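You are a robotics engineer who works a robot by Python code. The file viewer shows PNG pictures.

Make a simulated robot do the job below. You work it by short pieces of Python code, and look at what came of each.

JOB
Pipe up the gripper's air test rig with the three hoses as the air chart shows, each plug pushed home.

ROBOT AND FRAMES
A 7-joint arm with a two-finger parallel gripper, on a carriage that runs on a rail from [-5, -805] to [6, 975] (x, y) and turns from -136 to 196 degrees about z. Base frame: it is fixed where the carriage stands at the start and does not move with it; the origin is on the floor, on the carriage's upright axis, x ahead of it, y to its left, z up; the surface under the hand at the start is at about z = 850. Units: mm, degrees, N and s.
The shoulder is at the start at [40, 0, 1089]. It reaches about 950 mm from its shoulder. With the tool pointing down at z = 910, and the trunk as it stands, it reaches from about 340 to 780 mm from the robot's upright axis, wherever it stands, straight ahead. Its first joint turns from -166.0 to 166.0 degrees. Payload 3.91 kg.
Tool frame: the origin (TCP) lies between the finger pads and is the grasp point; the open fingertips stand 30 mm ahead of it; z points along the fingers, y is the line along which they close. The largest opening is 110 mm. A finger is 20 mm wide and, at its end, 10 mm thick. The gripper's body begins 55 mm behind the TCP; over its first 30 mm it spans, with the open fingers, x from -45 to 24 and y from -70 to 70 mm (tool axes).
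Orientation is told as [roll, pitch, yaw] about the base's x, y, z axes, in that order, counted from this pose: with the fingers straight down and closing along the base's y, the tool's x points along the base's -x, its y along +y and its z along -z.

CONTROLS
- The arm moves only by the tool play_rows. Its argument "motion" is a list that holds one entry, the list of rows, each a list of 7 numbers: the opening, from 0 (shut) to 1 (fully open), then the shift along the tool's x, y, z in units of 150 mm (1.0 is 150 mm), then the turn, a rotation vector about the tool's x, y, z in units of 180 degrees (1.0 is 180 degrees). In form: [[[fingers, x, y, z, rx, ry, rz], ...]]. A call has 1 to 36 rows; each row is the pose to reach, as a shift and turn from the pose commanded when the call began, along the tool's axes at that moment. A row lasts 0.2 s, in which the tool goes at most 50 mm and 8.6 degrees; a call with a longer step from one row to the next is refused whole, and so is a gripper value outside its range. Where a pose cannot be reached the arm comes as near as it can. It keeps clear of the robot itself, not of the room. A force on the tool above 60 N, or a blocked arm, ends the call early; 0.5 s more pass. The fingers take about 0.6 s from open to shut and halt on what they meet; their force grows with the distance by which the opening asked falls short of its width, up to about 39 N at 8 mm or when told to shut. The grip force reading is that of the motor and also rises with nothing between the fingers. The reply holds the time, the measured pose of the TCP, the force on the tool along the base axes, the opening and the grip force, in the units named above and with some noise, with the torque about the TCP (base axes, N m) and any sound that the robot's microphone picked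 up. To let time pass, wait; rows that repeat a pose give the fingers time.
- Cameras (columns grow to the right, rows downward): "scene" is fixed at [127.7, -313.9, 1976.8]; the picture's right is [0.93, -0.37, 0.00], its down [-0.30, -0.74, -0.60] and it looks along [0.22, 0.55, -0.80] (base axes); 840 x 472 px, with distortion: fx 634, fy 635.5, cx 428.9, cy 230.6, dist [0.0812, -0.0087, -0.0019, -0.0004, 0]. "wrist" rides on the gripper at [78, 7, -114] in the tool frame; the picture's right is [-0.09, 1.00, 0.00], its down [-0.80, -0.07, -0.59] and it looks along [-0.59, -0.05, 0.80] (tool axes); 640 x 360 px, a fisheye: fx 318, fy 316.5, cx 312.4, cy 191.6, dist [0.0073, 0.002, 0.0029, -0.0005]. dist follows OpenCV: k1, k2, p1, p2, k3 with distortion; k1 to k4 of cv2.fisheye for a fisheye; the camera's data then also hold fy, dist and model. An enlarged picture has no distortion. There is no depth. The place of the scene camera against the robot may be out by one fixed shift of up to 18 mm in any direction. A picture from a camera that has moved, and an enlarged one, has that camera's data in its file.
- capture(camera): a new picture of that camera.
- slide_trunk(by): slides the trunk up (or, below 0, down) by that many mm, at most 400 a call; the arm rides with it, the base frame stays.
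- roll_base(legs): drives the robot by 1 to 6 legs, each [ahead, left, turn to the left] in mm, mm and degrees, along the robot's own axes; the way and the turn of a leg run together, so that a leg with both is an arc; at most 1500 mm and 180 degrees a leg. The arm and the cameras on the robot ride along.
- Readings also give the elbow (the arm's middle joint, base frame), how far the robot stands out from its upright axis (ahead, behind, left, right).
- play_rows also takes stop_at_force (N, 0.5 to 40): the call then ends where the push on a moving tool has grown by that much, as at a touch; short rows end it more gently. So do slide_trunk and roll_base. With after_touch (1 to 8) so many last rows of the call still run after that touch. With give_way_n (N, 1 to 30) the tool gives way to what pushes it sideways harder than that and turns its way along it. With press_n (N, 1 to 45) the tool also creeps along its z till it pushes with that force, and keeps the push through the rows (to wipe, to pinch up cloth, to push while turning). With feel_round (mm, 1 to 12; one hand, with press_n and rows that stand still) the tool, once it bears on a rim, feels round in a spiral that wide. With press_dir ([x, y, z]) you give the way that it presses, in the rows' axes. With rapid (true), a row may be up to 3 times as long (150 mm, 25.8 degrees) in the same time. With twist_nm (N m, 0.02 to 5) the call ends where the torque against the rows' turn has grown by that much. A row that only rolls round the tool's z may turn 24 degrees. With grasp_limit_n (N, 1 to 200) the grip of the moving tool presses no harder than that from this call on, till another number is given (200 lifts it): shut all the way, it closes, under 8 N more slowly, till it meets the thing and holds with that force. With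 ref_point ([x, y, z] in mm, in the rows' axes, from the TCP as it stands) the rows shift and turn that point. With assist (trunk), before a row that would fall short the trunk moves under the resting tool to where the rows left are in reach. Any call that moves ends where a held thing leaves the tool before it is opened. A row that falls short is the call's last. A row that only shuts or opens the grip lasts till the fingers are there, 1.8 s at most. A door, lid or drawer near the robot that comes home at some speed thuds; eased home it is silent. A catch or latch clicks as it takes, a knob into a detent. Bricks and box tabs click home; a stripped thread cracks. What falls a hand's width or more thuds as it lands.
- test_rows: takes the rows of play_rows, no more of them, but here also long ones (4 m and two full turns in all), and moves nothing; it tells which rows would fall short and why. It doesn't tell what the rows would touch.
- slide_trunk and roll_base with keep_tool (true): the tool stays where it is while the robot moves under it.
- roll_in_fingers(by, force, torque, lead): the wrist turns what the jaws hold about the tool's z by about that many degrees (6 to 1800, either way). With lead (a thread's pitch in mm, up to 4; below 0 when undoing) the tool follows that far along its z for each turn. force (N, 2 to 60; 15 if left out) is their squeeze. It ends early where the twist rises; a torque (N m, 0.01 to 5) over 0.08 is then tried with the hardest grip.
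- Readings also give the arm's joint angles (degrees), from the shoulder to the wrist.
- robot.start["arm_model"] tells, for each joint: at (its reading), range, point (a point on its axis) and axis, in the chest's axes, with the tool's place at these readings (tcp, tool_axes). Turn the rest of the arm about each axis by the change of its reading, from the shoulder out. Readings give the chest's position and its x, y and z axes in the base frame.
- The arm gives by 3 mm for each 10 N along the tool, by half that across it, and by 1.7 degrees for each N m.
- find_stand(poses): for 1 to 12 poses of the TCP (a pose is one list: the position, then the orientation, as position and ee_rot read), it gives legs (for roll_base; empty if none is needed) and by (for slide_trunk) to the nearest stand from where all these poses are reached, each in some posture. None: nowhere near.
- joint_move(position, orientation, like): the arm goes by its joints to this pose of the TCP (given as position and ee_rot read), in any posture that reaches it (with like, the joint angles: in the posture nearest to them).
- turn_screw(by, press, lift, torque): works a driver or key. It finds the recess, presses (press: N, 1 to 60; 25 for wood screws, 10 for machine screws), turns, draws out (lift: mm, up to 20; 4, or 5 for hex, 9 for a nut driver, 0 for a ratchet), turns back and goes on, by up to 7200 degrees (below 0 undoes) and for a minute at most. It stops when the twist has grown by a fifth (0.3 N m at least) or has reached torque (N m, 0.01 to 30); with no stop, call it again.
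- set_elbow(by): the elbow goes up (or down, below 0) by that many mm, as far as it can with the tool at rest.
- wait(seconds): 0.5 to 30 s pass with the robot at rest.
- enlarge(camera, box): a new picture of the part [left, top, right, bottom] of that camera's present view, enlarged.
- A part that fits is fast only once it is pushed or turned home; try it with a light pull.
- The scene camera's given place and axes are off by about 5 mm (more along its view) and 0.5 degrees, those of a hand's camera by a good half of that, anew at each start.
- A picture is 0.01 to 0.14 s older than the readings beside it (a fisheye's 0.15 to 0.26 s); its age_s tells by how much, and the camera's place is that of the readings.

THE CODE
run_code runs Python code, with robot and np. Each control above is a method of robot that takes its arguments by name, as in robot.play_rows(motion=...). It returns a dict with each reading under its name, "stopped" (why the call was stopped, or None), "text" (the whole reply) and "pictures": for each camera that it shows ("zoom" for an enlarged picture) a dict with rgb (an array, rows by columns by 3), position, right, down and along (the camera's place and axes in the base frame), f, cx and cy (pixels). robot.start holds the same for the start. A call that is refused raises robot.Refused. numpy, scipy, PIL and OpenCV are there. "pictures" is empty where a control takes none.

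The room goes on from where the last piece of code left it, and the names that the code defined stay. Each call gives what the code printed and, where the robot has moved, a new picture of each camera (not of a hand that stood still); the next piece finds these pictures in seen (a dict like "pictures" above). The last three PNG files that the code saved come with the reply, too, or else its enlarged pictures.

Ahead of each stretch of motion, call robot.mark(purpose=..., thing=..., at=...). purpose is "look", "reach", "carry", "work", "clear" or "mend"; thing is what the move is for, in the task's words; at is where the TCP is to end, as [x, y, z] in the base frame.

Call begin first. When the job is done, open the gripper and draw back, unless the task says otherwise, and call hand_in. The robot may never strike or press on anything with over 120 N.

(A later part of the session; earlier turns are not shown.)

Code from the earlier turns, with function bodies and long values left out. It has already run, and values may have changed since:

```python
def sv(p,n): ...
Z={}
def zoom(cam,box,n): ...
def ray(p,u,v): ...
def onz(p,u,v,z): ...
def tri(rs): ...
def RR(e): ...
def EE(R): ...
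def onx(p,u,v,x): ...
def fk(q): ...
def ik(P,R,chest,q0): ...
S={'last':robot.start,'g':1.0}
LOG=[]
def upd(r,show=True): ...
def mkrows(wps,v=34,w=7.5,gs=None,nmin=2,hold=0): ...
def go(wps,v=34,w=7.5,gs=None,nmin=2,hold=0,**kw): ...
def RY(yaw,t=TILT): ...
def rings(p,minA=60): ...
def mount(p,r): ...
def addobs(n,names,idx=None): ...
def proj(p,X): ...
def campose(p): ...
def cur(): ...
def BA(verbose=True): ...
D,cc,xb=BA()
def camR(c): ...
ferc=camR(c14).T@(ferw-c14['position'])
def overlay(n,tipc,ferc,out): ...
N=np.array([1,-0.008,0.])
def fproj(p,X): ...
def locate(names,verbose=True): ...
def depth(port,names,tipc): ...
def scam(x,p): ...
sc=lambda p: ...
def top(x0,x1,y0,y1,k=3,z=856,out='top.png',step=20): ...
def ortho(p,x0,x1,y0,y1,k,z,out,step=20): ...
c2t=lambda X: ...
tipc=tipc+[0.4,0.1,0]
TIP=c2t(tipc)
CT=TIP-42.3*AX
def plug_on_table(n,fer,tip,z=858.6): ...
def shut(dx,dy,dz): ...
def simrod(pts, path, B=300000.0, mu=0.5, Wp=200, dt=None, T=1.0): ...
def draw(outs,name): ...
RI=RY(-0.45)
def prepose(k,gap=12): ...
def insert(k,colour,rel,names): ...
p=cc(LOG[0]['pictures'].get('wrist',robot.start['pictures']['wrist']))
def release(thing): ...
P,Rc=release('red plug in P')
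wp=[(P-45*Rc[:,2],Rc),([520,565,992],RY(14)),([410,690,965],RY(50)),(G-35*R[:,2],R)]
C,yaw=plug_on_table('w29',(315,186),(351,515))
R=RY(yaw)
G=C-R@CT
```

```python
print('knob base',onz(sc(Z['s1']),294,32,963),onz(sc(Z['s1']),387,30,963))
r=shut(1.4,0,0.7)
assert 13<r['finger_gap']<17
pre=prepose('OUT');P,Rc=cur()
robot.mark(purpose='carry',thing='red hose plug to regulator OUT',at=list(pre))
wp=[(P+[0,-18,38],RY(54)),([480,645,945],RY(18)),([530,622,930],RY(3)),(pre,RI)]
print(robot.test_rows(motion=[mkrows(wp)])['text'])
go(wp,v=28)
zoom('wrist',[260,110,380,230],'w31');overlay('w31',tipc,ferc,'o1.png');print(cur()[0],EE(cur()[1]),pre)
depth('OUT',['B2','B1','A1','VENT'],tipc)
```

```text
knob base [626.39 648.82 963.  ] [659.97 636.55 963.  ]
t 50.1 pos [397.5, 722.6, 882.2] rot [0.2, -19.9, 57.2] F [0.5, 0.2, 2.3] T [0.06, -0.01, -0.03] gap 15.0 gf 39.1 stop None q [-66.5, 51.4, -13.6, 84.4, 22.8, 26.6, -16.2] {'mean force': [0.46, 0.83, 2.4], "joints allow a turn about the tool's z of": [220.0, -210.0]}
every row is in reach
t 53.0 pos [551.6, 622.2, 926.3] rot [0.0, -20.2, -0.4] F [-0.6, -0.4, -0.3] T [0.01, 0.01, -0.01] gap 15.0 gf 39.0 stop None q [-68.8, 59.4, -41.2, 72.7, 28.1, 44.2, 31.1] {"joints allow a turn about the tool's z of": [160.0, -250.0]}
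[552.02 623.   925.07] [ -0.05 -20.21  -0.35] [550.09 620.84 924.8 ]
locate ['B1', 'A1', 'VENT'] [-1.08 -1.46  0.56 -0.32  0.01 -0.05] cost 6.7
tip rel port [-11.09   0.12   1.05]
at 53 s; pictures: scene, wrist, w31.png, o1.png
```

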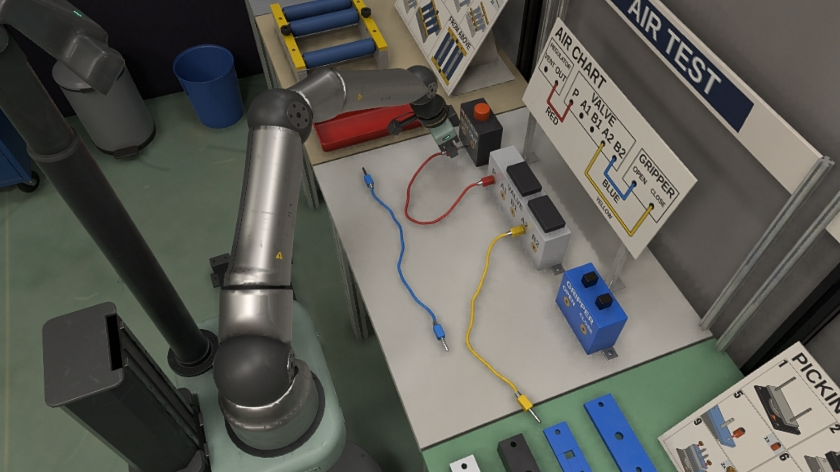

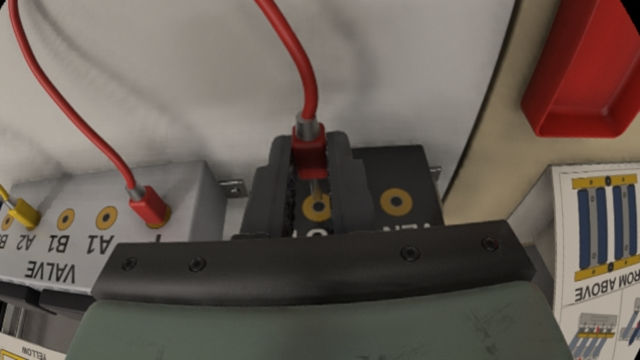

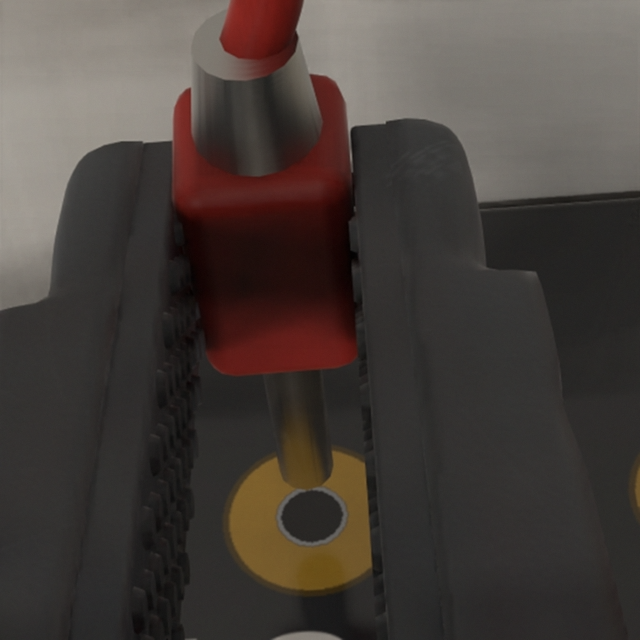

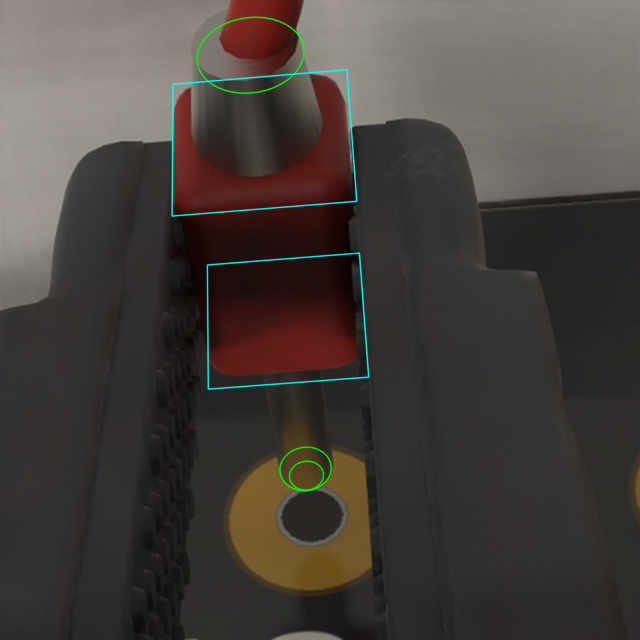

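```python
tipc0=tipc.copy();axc=(tipc-ferc)/np.linalg.norm(tipc-ferc);tipc=tipc0-1.0*axc
insert('OUT','red',[-12.5,0.15,1.2],['B1','A1','VENT']);tipc=tipc0.copy()
top(390,530,-30,130,k=4,z=858,out='t2.png')
```

```text
t 55.3 pos [575.2, 620.9, 924.8] rot [-0.4, -19.7, -0.1] F [-2.7, 0.4, 2.0] T [-0.02, -0.04, -0.02] gap 15.0 gf 39.0 stop None q [-65.3, 61.7, -40.5, 66.7, 27.9, 47.3, 30.8] {"joints allow a turn about the tool's z of": [160.0, -240.0]}
locate ['B1', 'A1', 'VENT'] [-1.48 -0.85 -0.27  0.01  0.08 -0.19] cost 3.9
tip rel port [10.59 -0.04  0.09]
t 58.2 pos [592.5, 621.3, 925.7] rot [-0.5, -18.7, -0.4] F [-27.8, -5.8, 3.3] T [-0.12, 0.27, -0.15] gap 15.0 gf 39.5 stop None q [-62.0, 64.0, -39.7, 60.8, 27.8, 50.8, 30.9] {"joints allow a turn about the tool's z of": [150.0, -240.0], 'heard': 'snap'}
locate ['B1', 'A1', 'VENT'] [-0.36 -1.63  0.39 -0.07 -0.   -0.02] cost 2.9
tip rel port [28.89  0.01 -0.2 ]
t 59.9 pos [591.4, 621.0, 923.6] rot [-0.1, -20.2, -0.4] F [5.1, 0.8, 1.3] T [0.01, -0.14, 0.02] gap 15.0 gf 39.0 stop None q [-63.3, 63.0, -40.0, 63.6, 27.6, 47.8, 30.9] {'mean force': [5.39, 1.15, 1.1], "joints allow a turn about the tool's z of": [150.0, -240.0]}
locate ['B1', 'A1', 'VENT'] [ 0.41 -1.26 -0.   -0.12 -0.02 -0.02] cost 1.9
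tip rel port [28.83  0.02  0.14]
at 60 s; pictures: scene, wrist, home.png, pulled.png, t2.png
```

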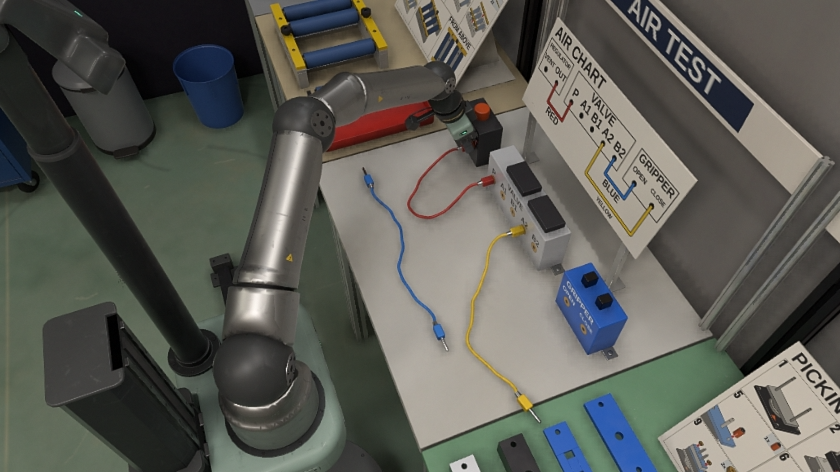

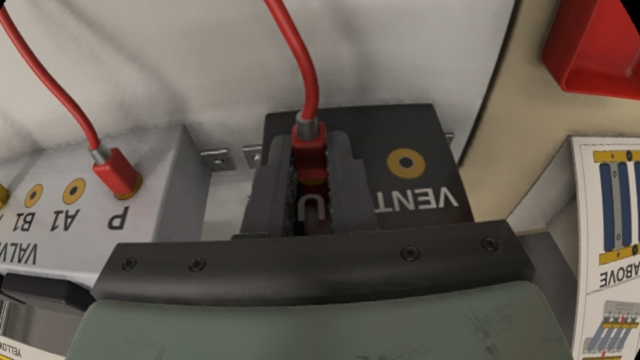

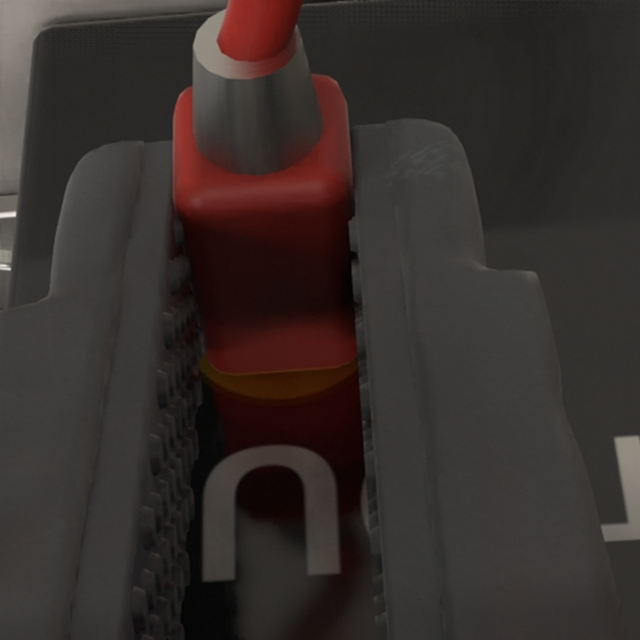

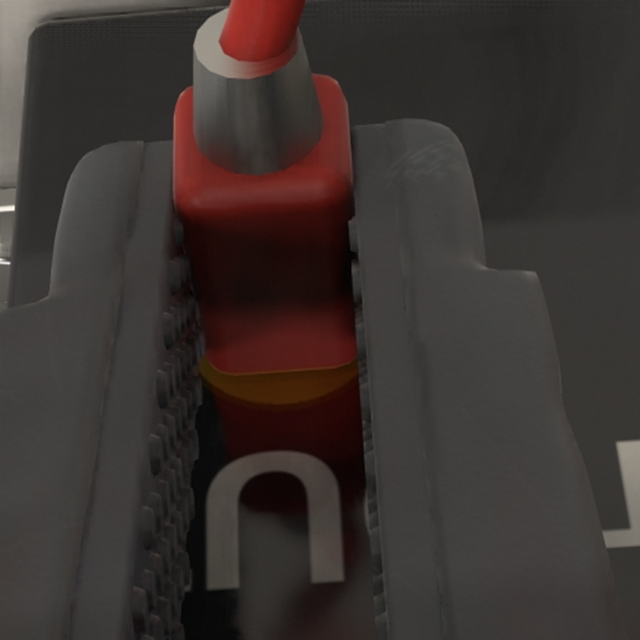

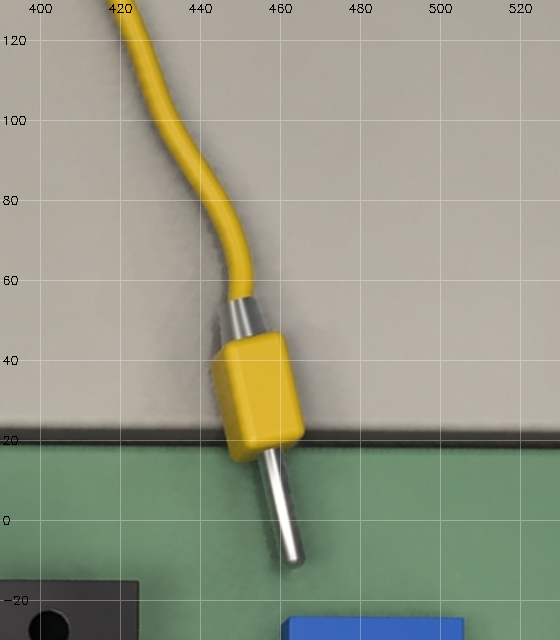

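```python
C=np.array([455,31,858.5]);R=RY(-77.4);G=C-R@CT;print(G)
P,Rc=release('red plug in OUT')
robot.mark(purpose='reach',thing='yellow hose, free plug',at=list(G))
wp=[(P-45*Rc[:,2],Rc),([530,560,1000],RY(-8)),([480,300,1005],RY(-45)),([448,85,965],RY(-73)),(G-35*R[:,2],R)]
print(robot.test_rows(motion=[mkrows(wp,v=42)])['text'])
go(wp,v=42)
zoom('wrist',[240,60,380,200],'w32')
```

```text
[452.99  40.01 882.34]
t 60.9 pos [591.4, 621.0, 923.4] rot [-0.1, -20.3, -0.4] F [0.0, 0.3, 0.2] T [0.02, -0.01, -0.02] gap 29.8 gf 0.0 stop None q [-63.2, 63.1, -40.0, 63.5, 27.6, 47.9, 30.9] {'mean force': [0.5, -0.11, 0.32], "joints allow a turn about the tool's z of": [150.0, -240.0]}
every row is in reach
t 65.2 pos [447.7, 48.5, 918.5] rot [-0.6, -19.9, -77.0] F [-0.7, -0.3, -0.4] T [-0.03, 0.02, -0.02] gap 29.8 gf 0.1 stop None q [-41.0, 40.9, -56.5, 127.3, 35.3, 24.8, 39.2] {"joints allow a turn about the tool's z of": [160.0, -290.0]}
at 65 s; pictures: scene, wrist, w32.png
```

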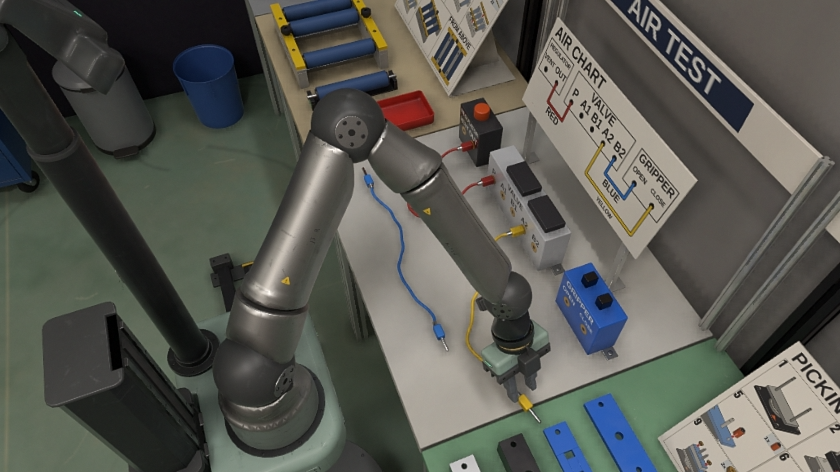

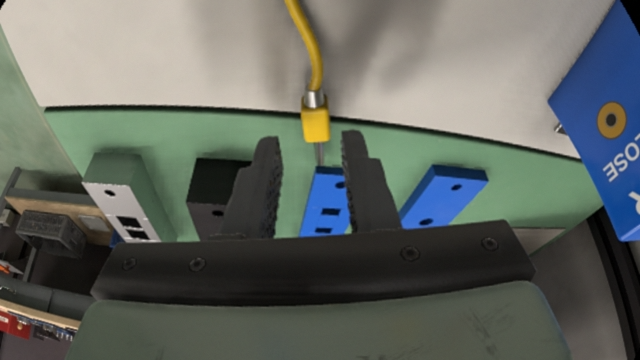

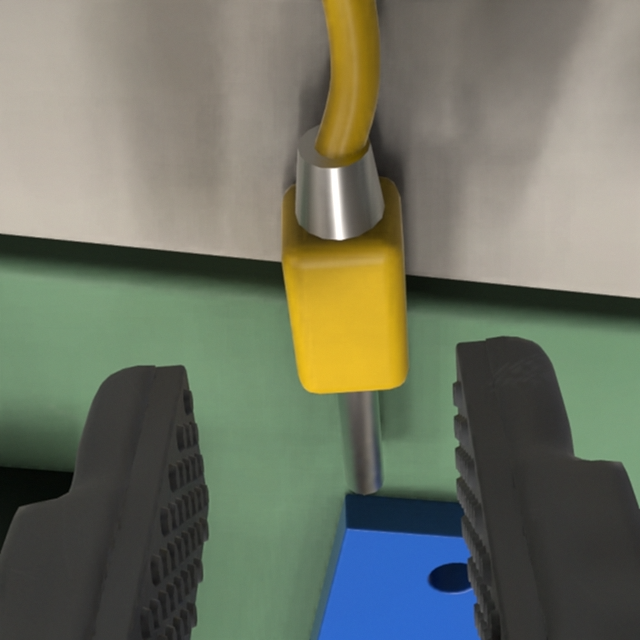

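```python
C,yaw=plug_on_table('w32',(334,145),(366,480))
print(cur()[0])
R=RY(yaw);G=C-R@CT;print(G)
r=go([(G+[0,0,0.4],R)],v=8,gs=[.25],stop_at_force=5)
zoom('wrist',[260,110,380,230],'w33');overlay('w33',tipc,ferc,'w33.png');print(cur()[0])
```

```text
fer [451.66  52.97 858.6 ] tip [466.02 -11.13 858.6 ] len 65.7 C [456.83  29.9  858.6 ] yaw -77.4
[450.22  48.47 918.56]
[454.81  38.91 882.44]
t 67.3 pos [452.4, 40.5, 882.5] rot [0.4, -20.0, -77.9] F [0.4, -0.3, -0.5] T [-0.01, 0.06, 0.03] gap 26.6 gf 0.0 stop None q [-33.9, 43.4, -48.5, 126.7, 39.5, 18.8, 36.7] {"joints allow a turn about the tool's z of": [160.0, -300.0]}
[454.09  43.37 882.25]
at 67 s; pictures: scene, wrist, w33.png
```

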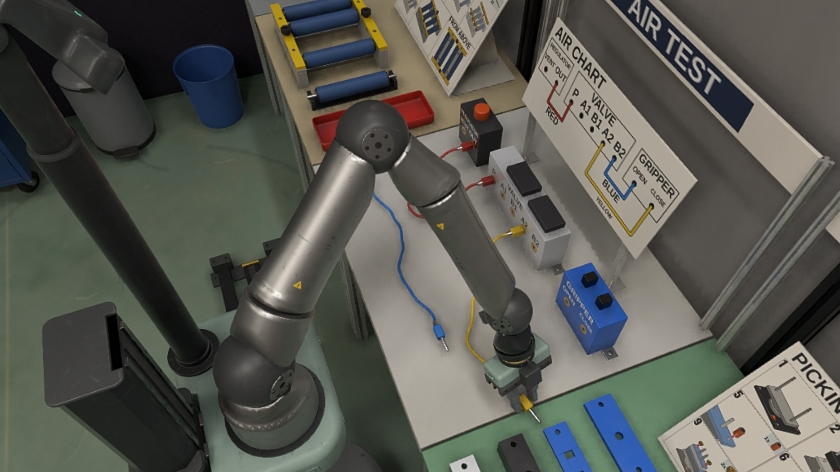

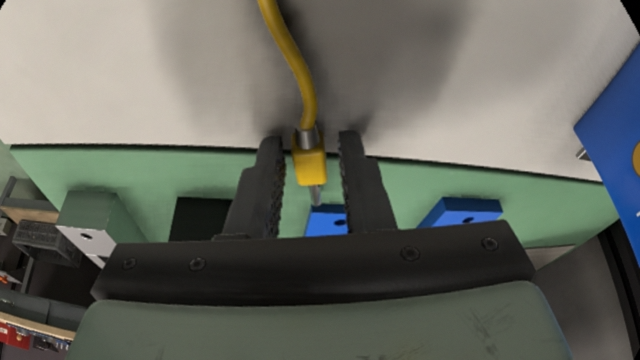

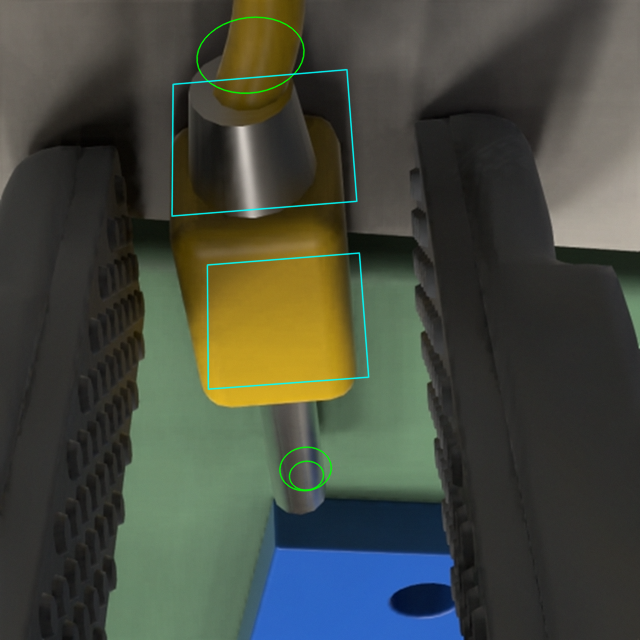

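```python
r=shut(-3.7,-0.6,1.2)
assert 13<r['finger_gap']<17
zoom('wrist',[260,110,380,230],'w34');print(cur()[0])
pre=prepose('CLOSE');P,Rc=cur()
robot.mark(purpose='carry',thing='yellow hose plug to gripper CLOSE',at=list(pre))
wp=[(P+[5,10,38],RY(-72)),([505,88,940],RY(-30)),([533,104,929],RY(-5)),(pre,RI)]
print(robot.test_rows(motion=[mkrows(wp)])['text'])
go(wp,v=28)
zoom('wrist',[260,110,380,230],'w35');overlay('w35',tipc,ferc,'o1.png');print(cur()[0],EE(cur()[1]),pre)
depth('CLOSE',['B2','B1','A1','OPEN'],tipc)
```

```text
t 68.2 pos [452.7, 37.6, 881.6] rot [0.4, -20.0, -77.9] F [-0.1, 0.6, 0.5] T [-0.02, -0.01, -0.03] gap 14.5 gf 38.9 stop None q [-33.2, 43.3, -48.3, 126.6, 39.5, 18.7, 36.2] {'mean force': [0.25, 0.35, 0.08], "joints allow a turn about the tool's z of": [160.0, -300.0]}
[455.3   38.92 881.72]
every row is in reach
t 71.3 pos [545.0, 104.0, 924.7] rot [0.4, -20.1, -0.4] F [0.4, -0.4, -0.6] T [0.01, -0.02, 0.0] gap 14.5 gf 38.5 stop None q [3.9, 29.1, -3.9, 119.6, 21.4, 12.2, -26.7] {"joints allow a turn about the tool's z of": [240.0, -230.0]}
[544.28 105.54 924.45] [  0.34 -20.17  -0.37] [545.67 105.59 924.78]
locate ['B2', 'OPEN'] [ 0.9   0.11  0.02 -0.15 -0.04  0.01] cost 1.7
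tip rel port [-12.36   0.22  -0.04]
at 71 s; pictures: scene, wrist, w34.png, w35.png, o1.png
```

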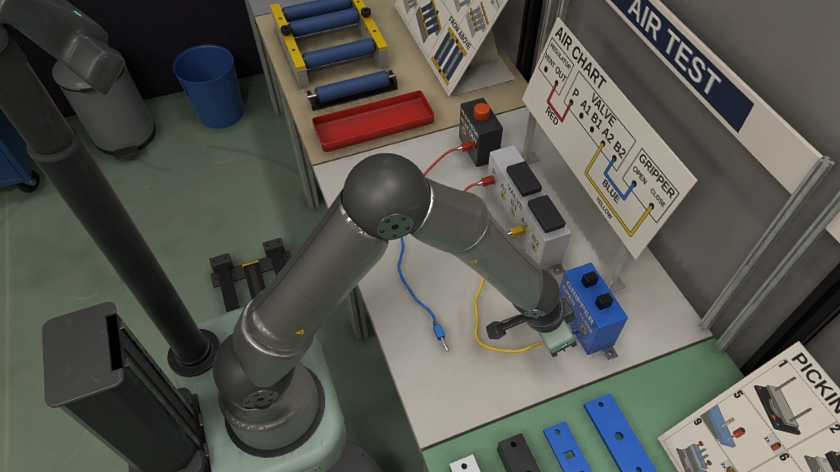

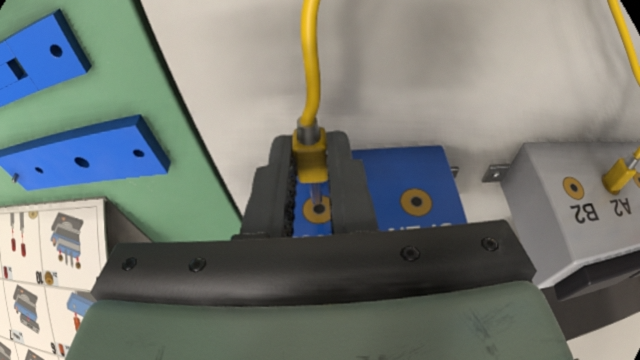

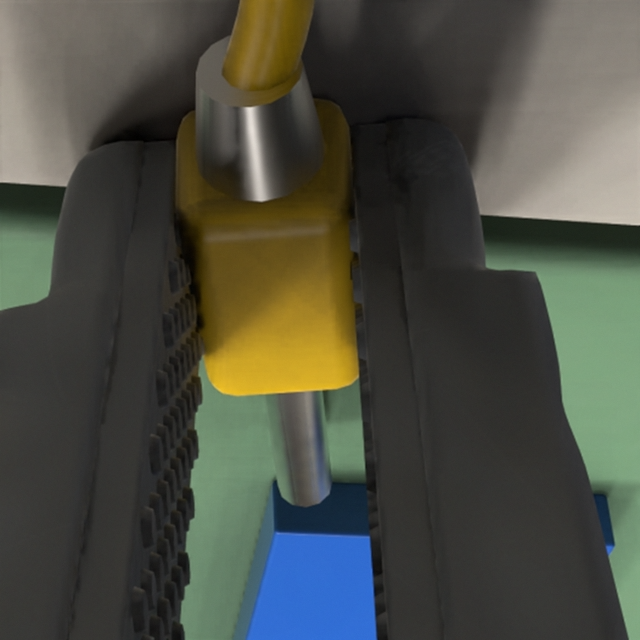

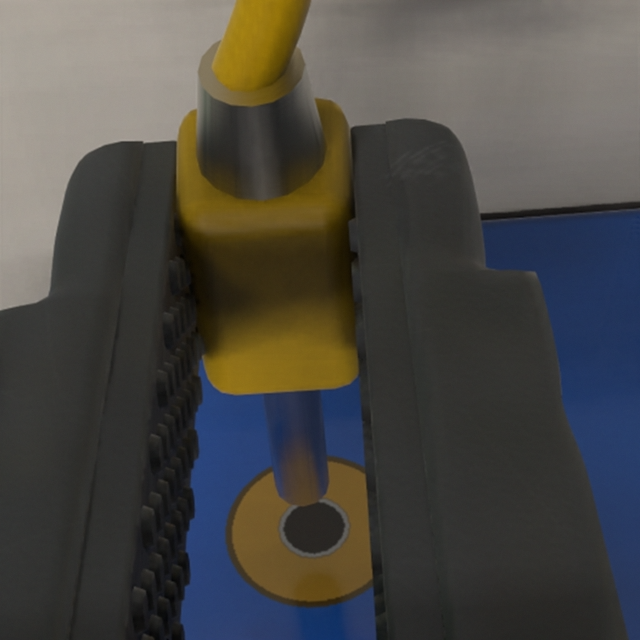

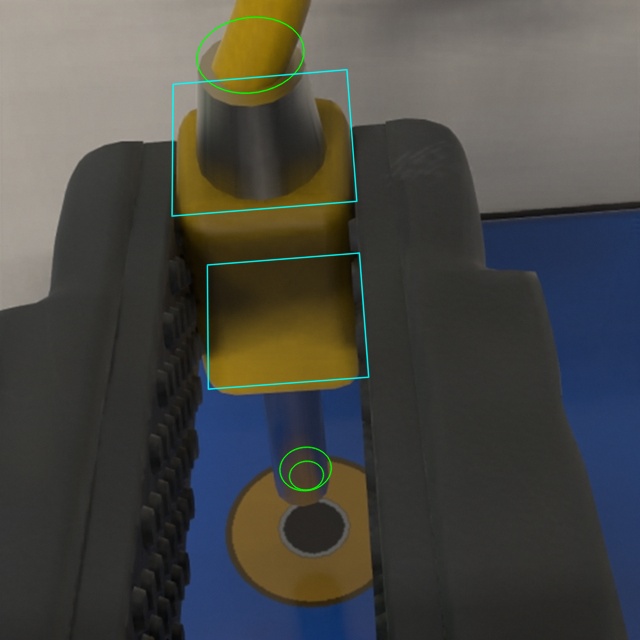

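```python
def insert(k,colour,rel,names,over=7.0):
    rel=np.array(rel,float);P,Rc=cur()
    tipw=P+Rc@TIP;d=np.array([0,-rel[1]-0.008*rel[0],-rel[2]]);gap=-rel[0]
    B=tipw+d-RI@TIP
    robot.mark(purpose='work',thing=f'push {colour} hose plug home in {k}',at=list(B+(gap+28.6)*N))
    r=go([(B+(gap-6)*N,RI),(B+(gap+13)*N,RI)],v=3.5,stop_at_force=7)
    if r['stopped']: print('EARLY STOP');depth(k,names,tipc);return False
    t=depth(k,names,tipc);P,Rc=cur()
    r=go([(P+(28.6-t[0]+over)*N,Rc)],v=2.5,hold=1,stop_at_force=30)
    t=depth(k,names,tipc);zoom('wrist',[260,110,380,230],'home')
    if r['stopped'] or 'heard' not in r or r['wrist_force'][0]>-15: print('CHECK');return False
    P,Rc=cur();robot.mark(purpose='work',thing=f'light pull on {colour} plug in {k}',at=list(P))
    r=go([(P-(-r['wrist_force'][0]/2.3+2.2)*N,Rc)],v=4,hold=2)
    depth(k,names,tipc);zoom('wrist',[260,110,380,230],'pulled');return True
tipc=tipc0+0.8*axc
insert('CLOSE','yellow',[-11.6,-0.35,1.3],['B2','B1','OPEN'],over=8);tipc=tipc0.copy()
top(240,700,-20,760,k=1.1,out='t1.png',step=50)
```

```text
t 73.6 pos [567.9, 104.8, 924.0] rot [0.0, -19.8, -0.1] F [-2.6, 1.1, -0.5] T [0.04, 0.0, 0.03] gap 14.5 gf 38.8 stop None q [1.7, 31.6, -5.9, 115.0, 20.5, 14.7, -25.0] {"joints allow a turn about the tool's z of": [240.0, -220.0]}
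locate ['B2', 'OPEN'] [-0.36  0.52 -0.69  0.12  0.06 -0.06] cost 1.6
tip rel port [ 9.39  0.62 -1.29]
t 76.5 pos [586.5, 103.6, 924.5] rot [0.0, -18.9, -0.2] F [-21.1, 0.6, 2.8] T [0.03, 0.17, 0.11] gap 14.5 gf 39.3 stop None q [-0.1, 34.0, -7.9, 110.2, 19.6, 18.2, -23.0] {"joints allow a turn about the tool's z of": [230.0, -220.0], 'heard': 'snap'}
locate ['B2', 'OPEN'] [-0.83 -0.57  0.78  0.08 -0.01  0.04] cost 1.6
tip rel port [29.28  0.38 -1.55]
t 78.0 pos [586.3, 104.3, 924.4] rot [-0.2, -19.9, -0.4] F [5.0, 0.5, -2.2] T [0.06, -0.06, 0.05] gap 14.5 gf 39.5 stop None q [0.5, 33.5, -7.1, 111.4, 20.0, 16.3, -23.6] {'mean force': [4.68, 1.47, -2.15], "joints allow a turn about the tool's z of": [240.0, -220.0]}
locate ['B2', 'OPEN'] [-0.66 -0.79  0.18  0.06  0.02 -0.01] cost 1.1
tip rel port [29.23  0.3  -1.3 ]
at 78 s; pictures: scene, wrist, home.png, pulled.png, t1.png
```

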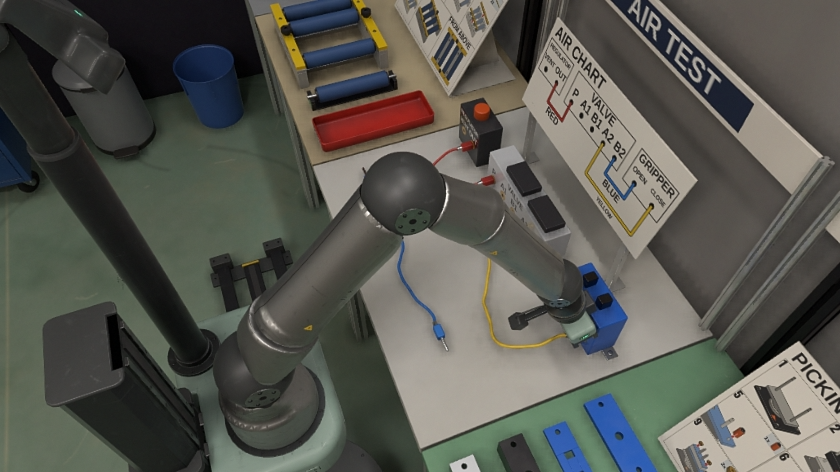

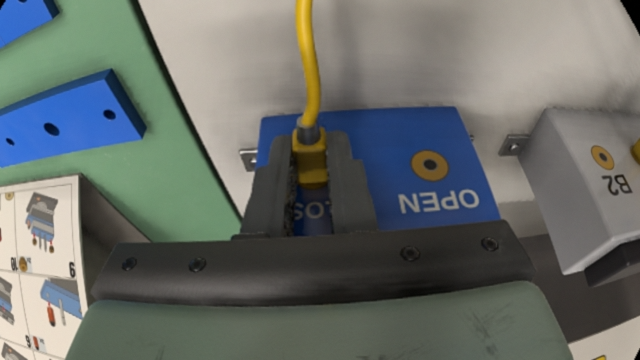

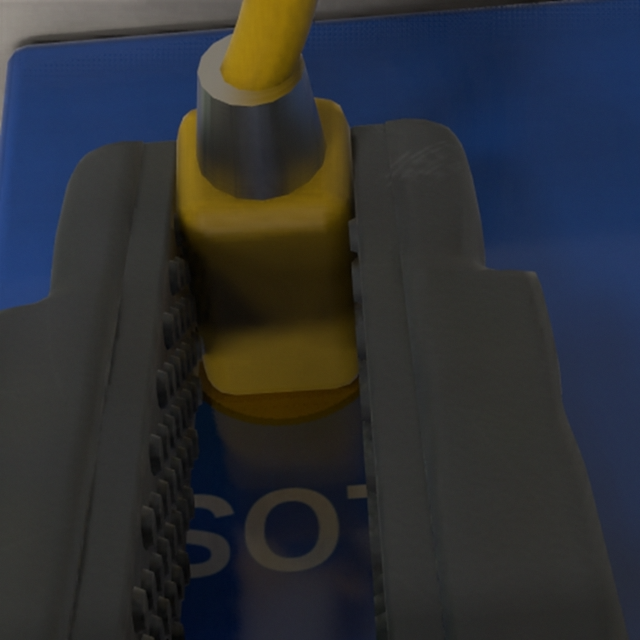

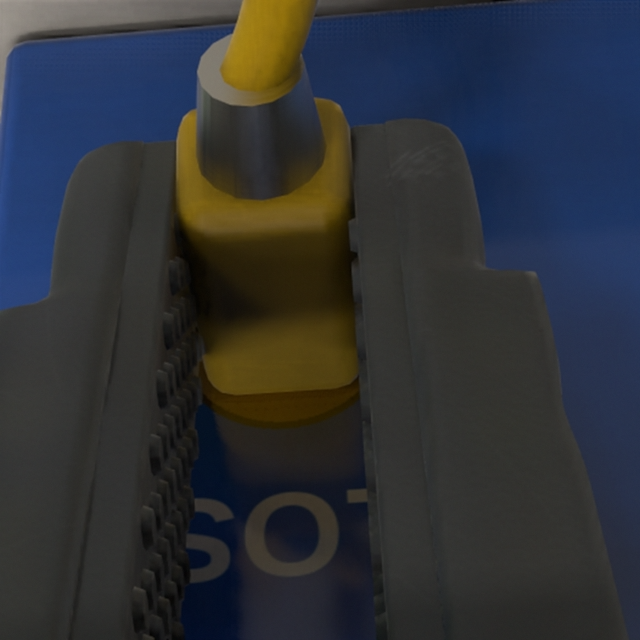

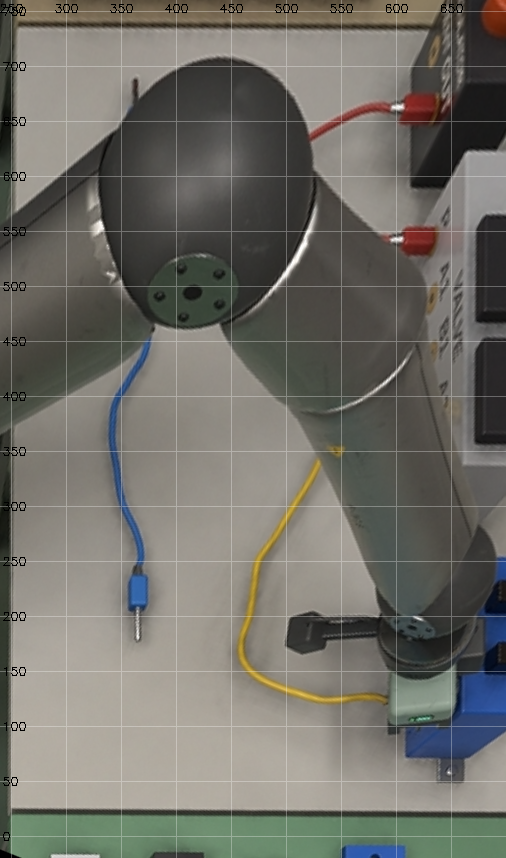

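```python
blue=[(365,245),(350,300),(341,360),(352,410),(378,460),(381,520),(360,590),(361,617)]
p1=[([365,245,0],-90),([368,235,40],-86),([440,180,65],-40),([510,169,48],-6),([530,169,42],0),([572,169,42],0)]
p2=[([365,245,0],-90),([366,222,40],-88),([405,150,65],-55),([510,166,48],-6),([530,169,42],0),([572,169,42],0)]
prm=[(6e5,.4,150),(1e6,.3,100)]
oo=[simrod(blue,pa,*p) for pa in(p1,p2) for p in prm]
for o in oo: print(o[-1][-3:,:2].ravel())
ps=sc(seen['scene']);print('red loop',[onz(ps,u,v,855)[:2] for u,v in[(408,203),(412,213),(425,218)]])
C=np.array([365,220.5,858.5]);R=RY(-90);G=C-R@CT;print(G)
P,Rc=release('yellow plug in CLOSE')
robot.mark(purpose='reach',thing='blue hose, right plug',at=list(G))
wp=[(P-45*Rc[:,2],Rc),([510,145,992],RY(-25)),([385,238,965],RY(-80)),(G-35*R[:,2],R)]
print(robot.test_rows(motion=[mkrows(wp+[(G,R)])])['text'])
go(wp)
zoom('wrist',[240,60,380,200],'w36')
```

```text
[372.08 484.1  367.32 506.33 362.56 528.55]
[355.25 466.98 349.71 488.99 344.17 511.  ]
[367.69 480.59 363.14 502.86 358.59 525.13]
[353.26 465.35 347.73 487.36 342.2  509.38]
red loop [array([424.37, 548.1 ]), array([422.46, 517.79]), array([444.26, 493.8 ])]
[365.   229.73 882.34]
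t 79.0 pos [586.4, 104.2, 924.4] rot [-0.2, -20.0, -0.3] F [0.2, 0.2, -0.4] T [0.02, -0.01, -0.02] gap 29.5 gf 0.0 stop None q [0.6, 33.5, -7.0, 111.3, 20.0, 16.3, -23.6] {'mean force': [-0.13, 0.36, -0.31], "joints allow a turn about the tool's z of": [240.0, -220.0]}
every row is in reach
t 82.6 pos [362.5, 237.9, 914.8] rot [-0.2, -20.2, -90.0] F [0.2, 0.2, -0.1] T [0.0, -0.01, 0.04] gap 29.5 gf 0.1 stop None q [-75.2, 38.2, -58.1, 134.4, 24.0, 33.8, 90.3] {"joints allow a turn about the tool's z of": [120.0, -350.0]}
at 83 s; pictures: scene, wrist, w36.png
```

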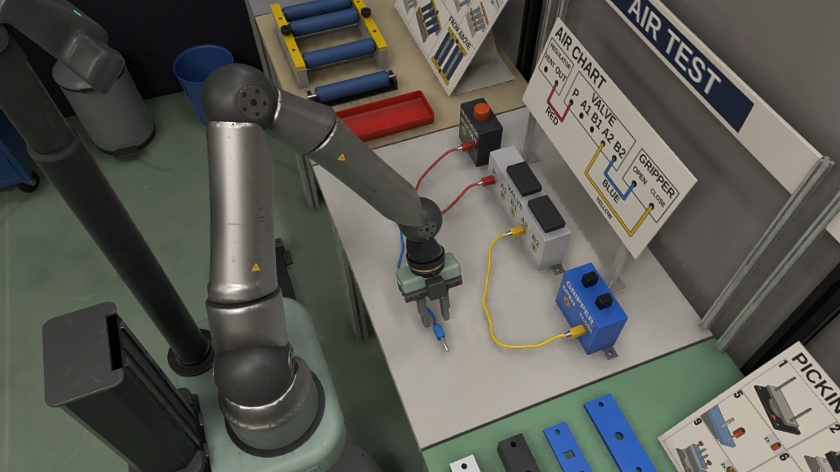

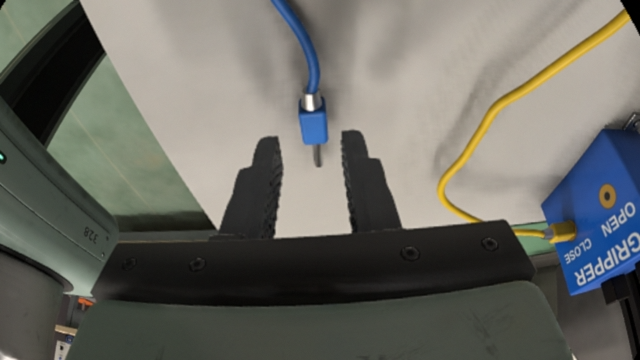

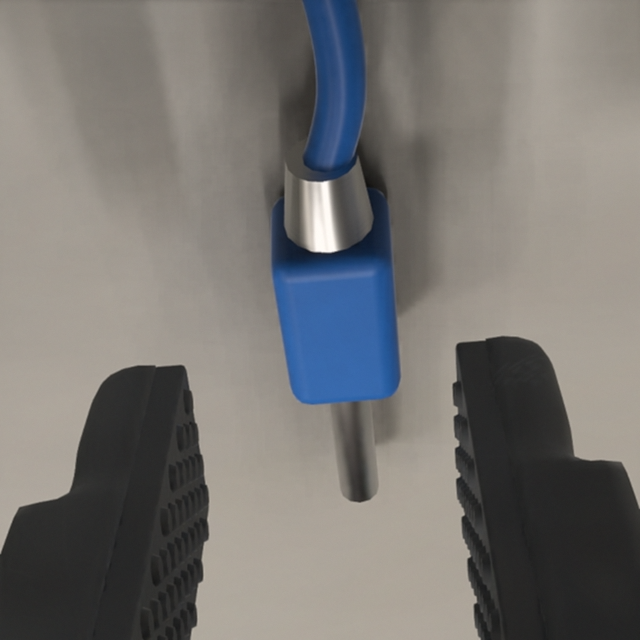

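```python
C,yaw=plug_on_table('w36',(322.5,159),(359,488))
print(cur()[0])
R=RY(yaw);G=C-R@CT;print(G)
r=go([(G+[0,0,0.4],R)],v=8,gs=[.25],stop_at_force=5)
zoom('wrist',[260,110,380,230],'w37');overlay('w37',tipc,ferc,'w37.png');print(cur()[0])
```

```text
fer [364.87 245.32 858.6 ] tip [364.83 181.01 858.6 ] len 64.3 C [364.86 222.36 858.6 ] yaw -90.0
[363.44 240.56 914.93]
[364.86 231.59 882.44]
t 84.6 pos [363.8, 230.6, 883.8] rot [-0.1, -19.7, -90.0] F [0.3, -0.2, -0.6] T [-0.02, 0.02, 0.0] gap 29.5 gf 0.0 stop None q [-68.8, 40.9, -51.6, 134.8, 28.0, 28.3, 87.0] {"joints allow a turn about the tool's z of": [120.0, -340.0]}
[366.87 233.19 882.65]
at 85 s; pictures: scene, wrist, w37.png
```

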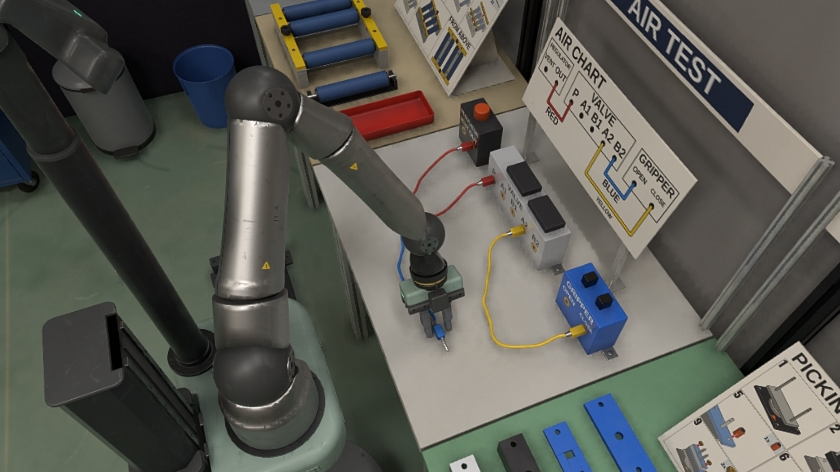

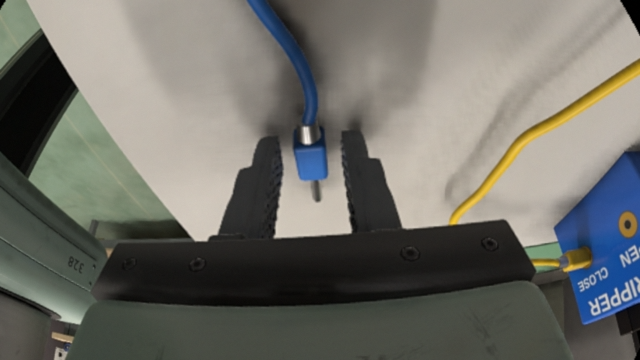

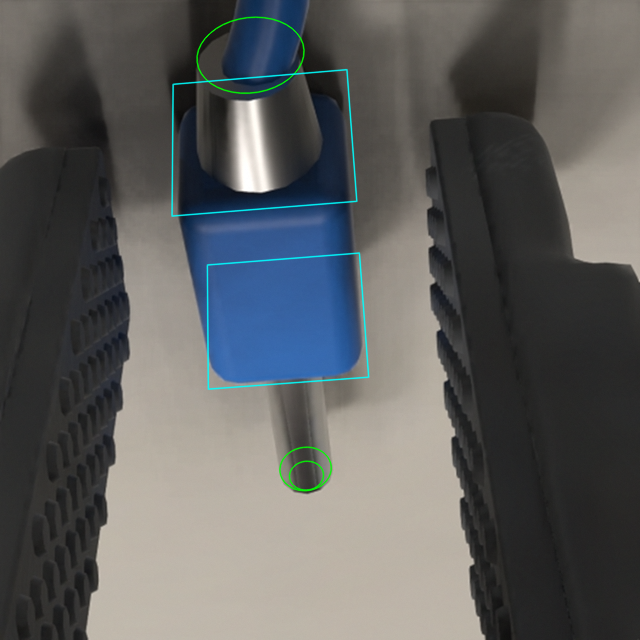

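```python
r=shut(-1.4,0,1.2)
assert 13<r['finger_gap']<17
print(cur()[0])
pre=prepose('OPEN');P,Rc=cur()
robot.mark(purpose='carry',thing='blue hose plug to gripper OPEN',at=list(pre))
wp=[(P+[3,-14,42],RY(-86)),([440,175,955],RY(-42)),([525,170,934],RY(-6)),(pre,RI)]
print(robot.test_rows(motion=[mkrows(wp)])['text'])
go(wp,v=28)
zoom('wrist',[260,110,380,230],'w38');overlay('w38',tipc,ferc,'o1.png');print(cur()[0],EE(cur()[1]),pre)
depth('OPEN',['B2','B1','A1'],tipc)
```

```text
t 85.4 pos [363.2, 229.9, 884.8] rot [-0.1, -19.7, -90.1] F [0.5, 0.6, 0.0] T [0.01, -0.02, -0.01] gap 14.5 gf 39.2 stop None q [-68.6, 40.8, -51.6, 135.0, 27.9, 28.1, 86.8] {'mean force': [0.02, -0.2, -0.12], "joints allow a turn about the tool's z of": [120.0, -340.0]}
[366.3  231.19 884.37]
every row is in reach
t 89.1 pos [544.6, 168.4, 925.0] rot [0.2, -19.9, -0.5] F [-1.0, 1.0, -0.1] T [-0.03, 0.0, -0.04] gap 14.9 gf 39.3 stop None q [-3.2, 28.8, -2.2, 120.2, 2.7, 11.1, -0.5] {"joints allow a turn about the tool's z of": [230.0, -240.0]}
[543.52 169.98 924.11] [  0.24 -20.09  -0.71] [546.22 169.38 924.78]
locate ['B2', 'B1'] [ 0.24 -0.44  0.14 -0.02 -0.02 -0.02] cost 0.3
tip rel port [-14.4    0.09  -0.4 ]
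at 89 s; pictures: scene, wrist, w38.png, o1.png
```

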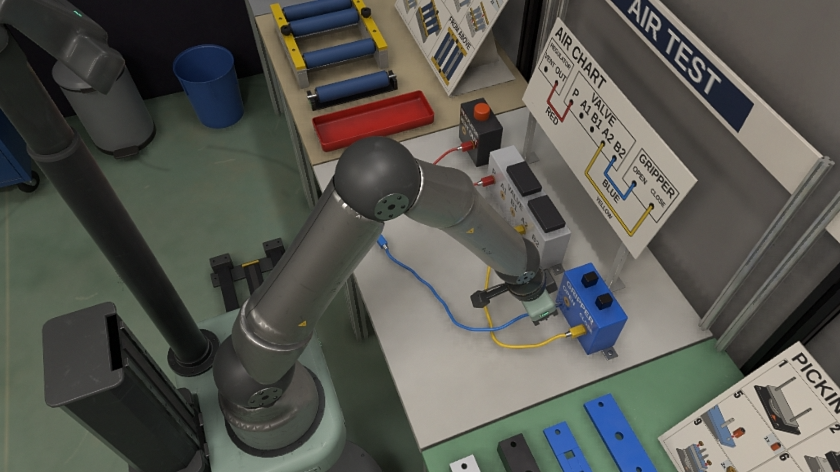

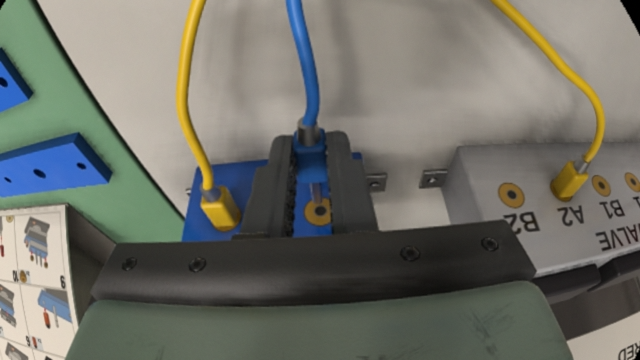

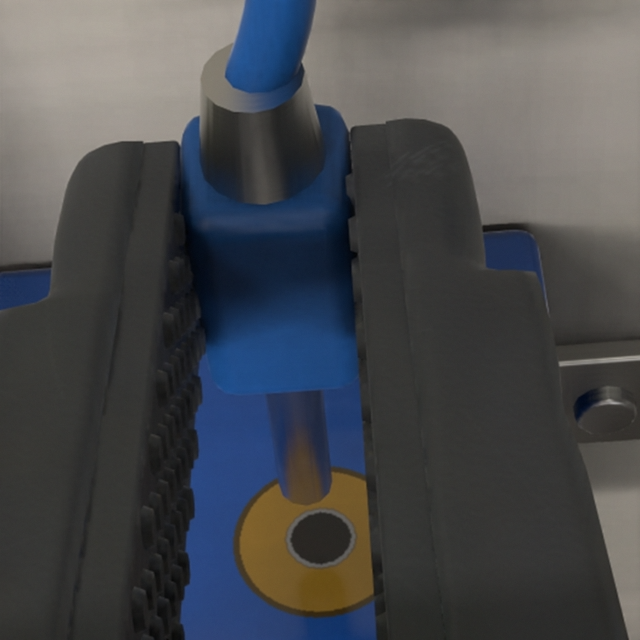

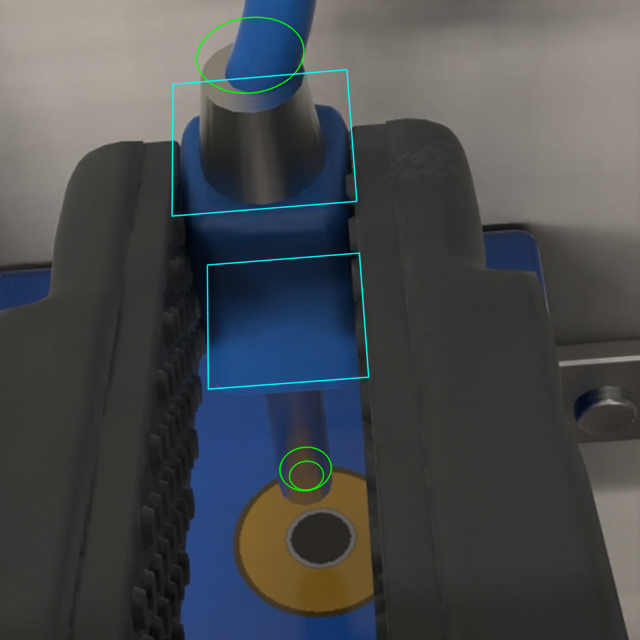

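```python
def relpix(k,n,names,tippx,portpx,fwd):
    L=locate(names);c=L(Z[n]);zc=(tipc0+fwd*axc)[2]
    tc=np.array([(tippx[0]-c['cx'])/c['f'],(tippx[1]-c['cy'])/c['f'],1])*zc
    t=c['position']+camR(c)@tc;h=onx(c,*portpx,D[k][0]);print('hole',h,D[k],'rel',t-h);return t-h,tc
rel,tipc=relpix('OPEN','w38',['B2','B1'],(305,486.5),(321.5,537.5),2.4)
assert abs(rel[1])<2 and abs(rel[2])<2
insert('OPEN','blue',rel,['B2','B1'],over=8.3);tipc=tipc0.copy()
top(240,700,-20,760,k=1.1,out='t1.png',step=50)
```

```text
locate ['B2', 'B1'] [ 0.25 -0.42  0.13 -0.02 -0.02 -0.03] cost 0.3
hole [609.75 169.95 900.76] [609.75 169.1  900.94] rel [-11.98  -1.06  -0.17]
t 91.1 pos [556.6, 168.8, 925.1] rot [-0.3, -19.7, -0.1] F [-1.2, 0.6, 2.2] T [0.01, -0.15, 0.0] gap 14.7 gf 39.2 stop stopped in row 8: the force on the tool changed by as much as was asked; the commanded pose now lies on the row's line, as far along as the tool got q [-3.8, 30.1, -2.8, 117.7, 2.3, 12.5, -0.3] {"joints allow a turn about the tool's z of": [230.0, -240.0], 'stopped in row 8': "the force on the tool changed by as much as was asked; the commanded pose now lies on the row's line, as far along as the tool got"}
EARLY STOP
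locate ['B2', 'B1'] [-0.47  0.04 -0.47  0.03  0.05  0.01] cost 0.5
tip rel port [ 0.29  0.1  -0.29]
at 91 s; pictures: scene, wrist, t1.png
```

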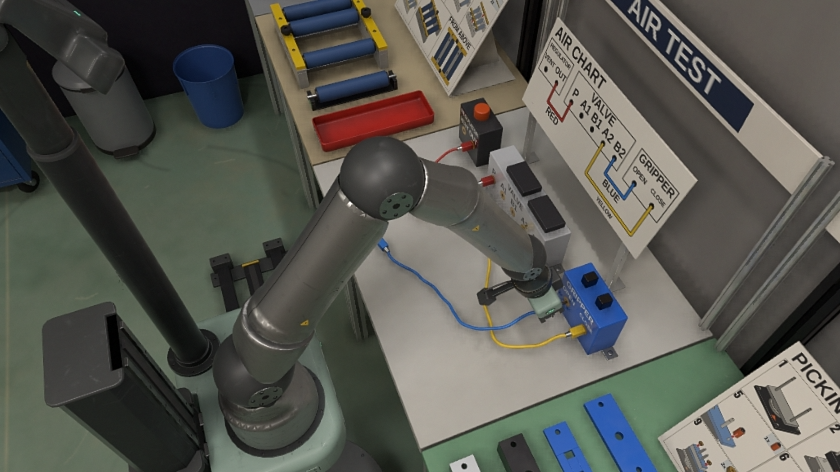

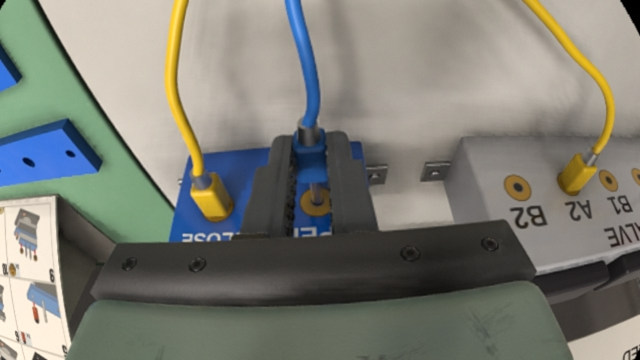

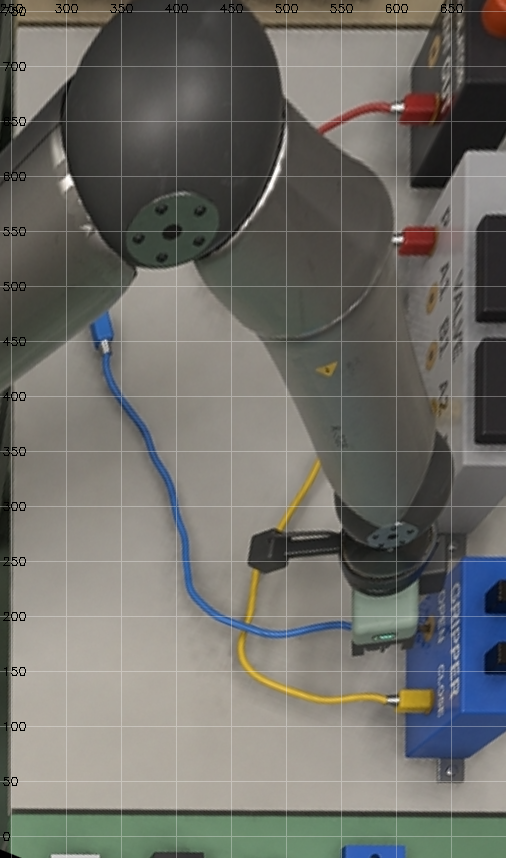

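```python
zoom('wrist',[260,110,380,230],'w39');zoom('wrist',[290,170,350,230],'w40');print(EE(cur()[1]))
```

```text
[ -0.33 -19.99  -0.05]
at 91 s; pictures: w39.png, w40.png
```

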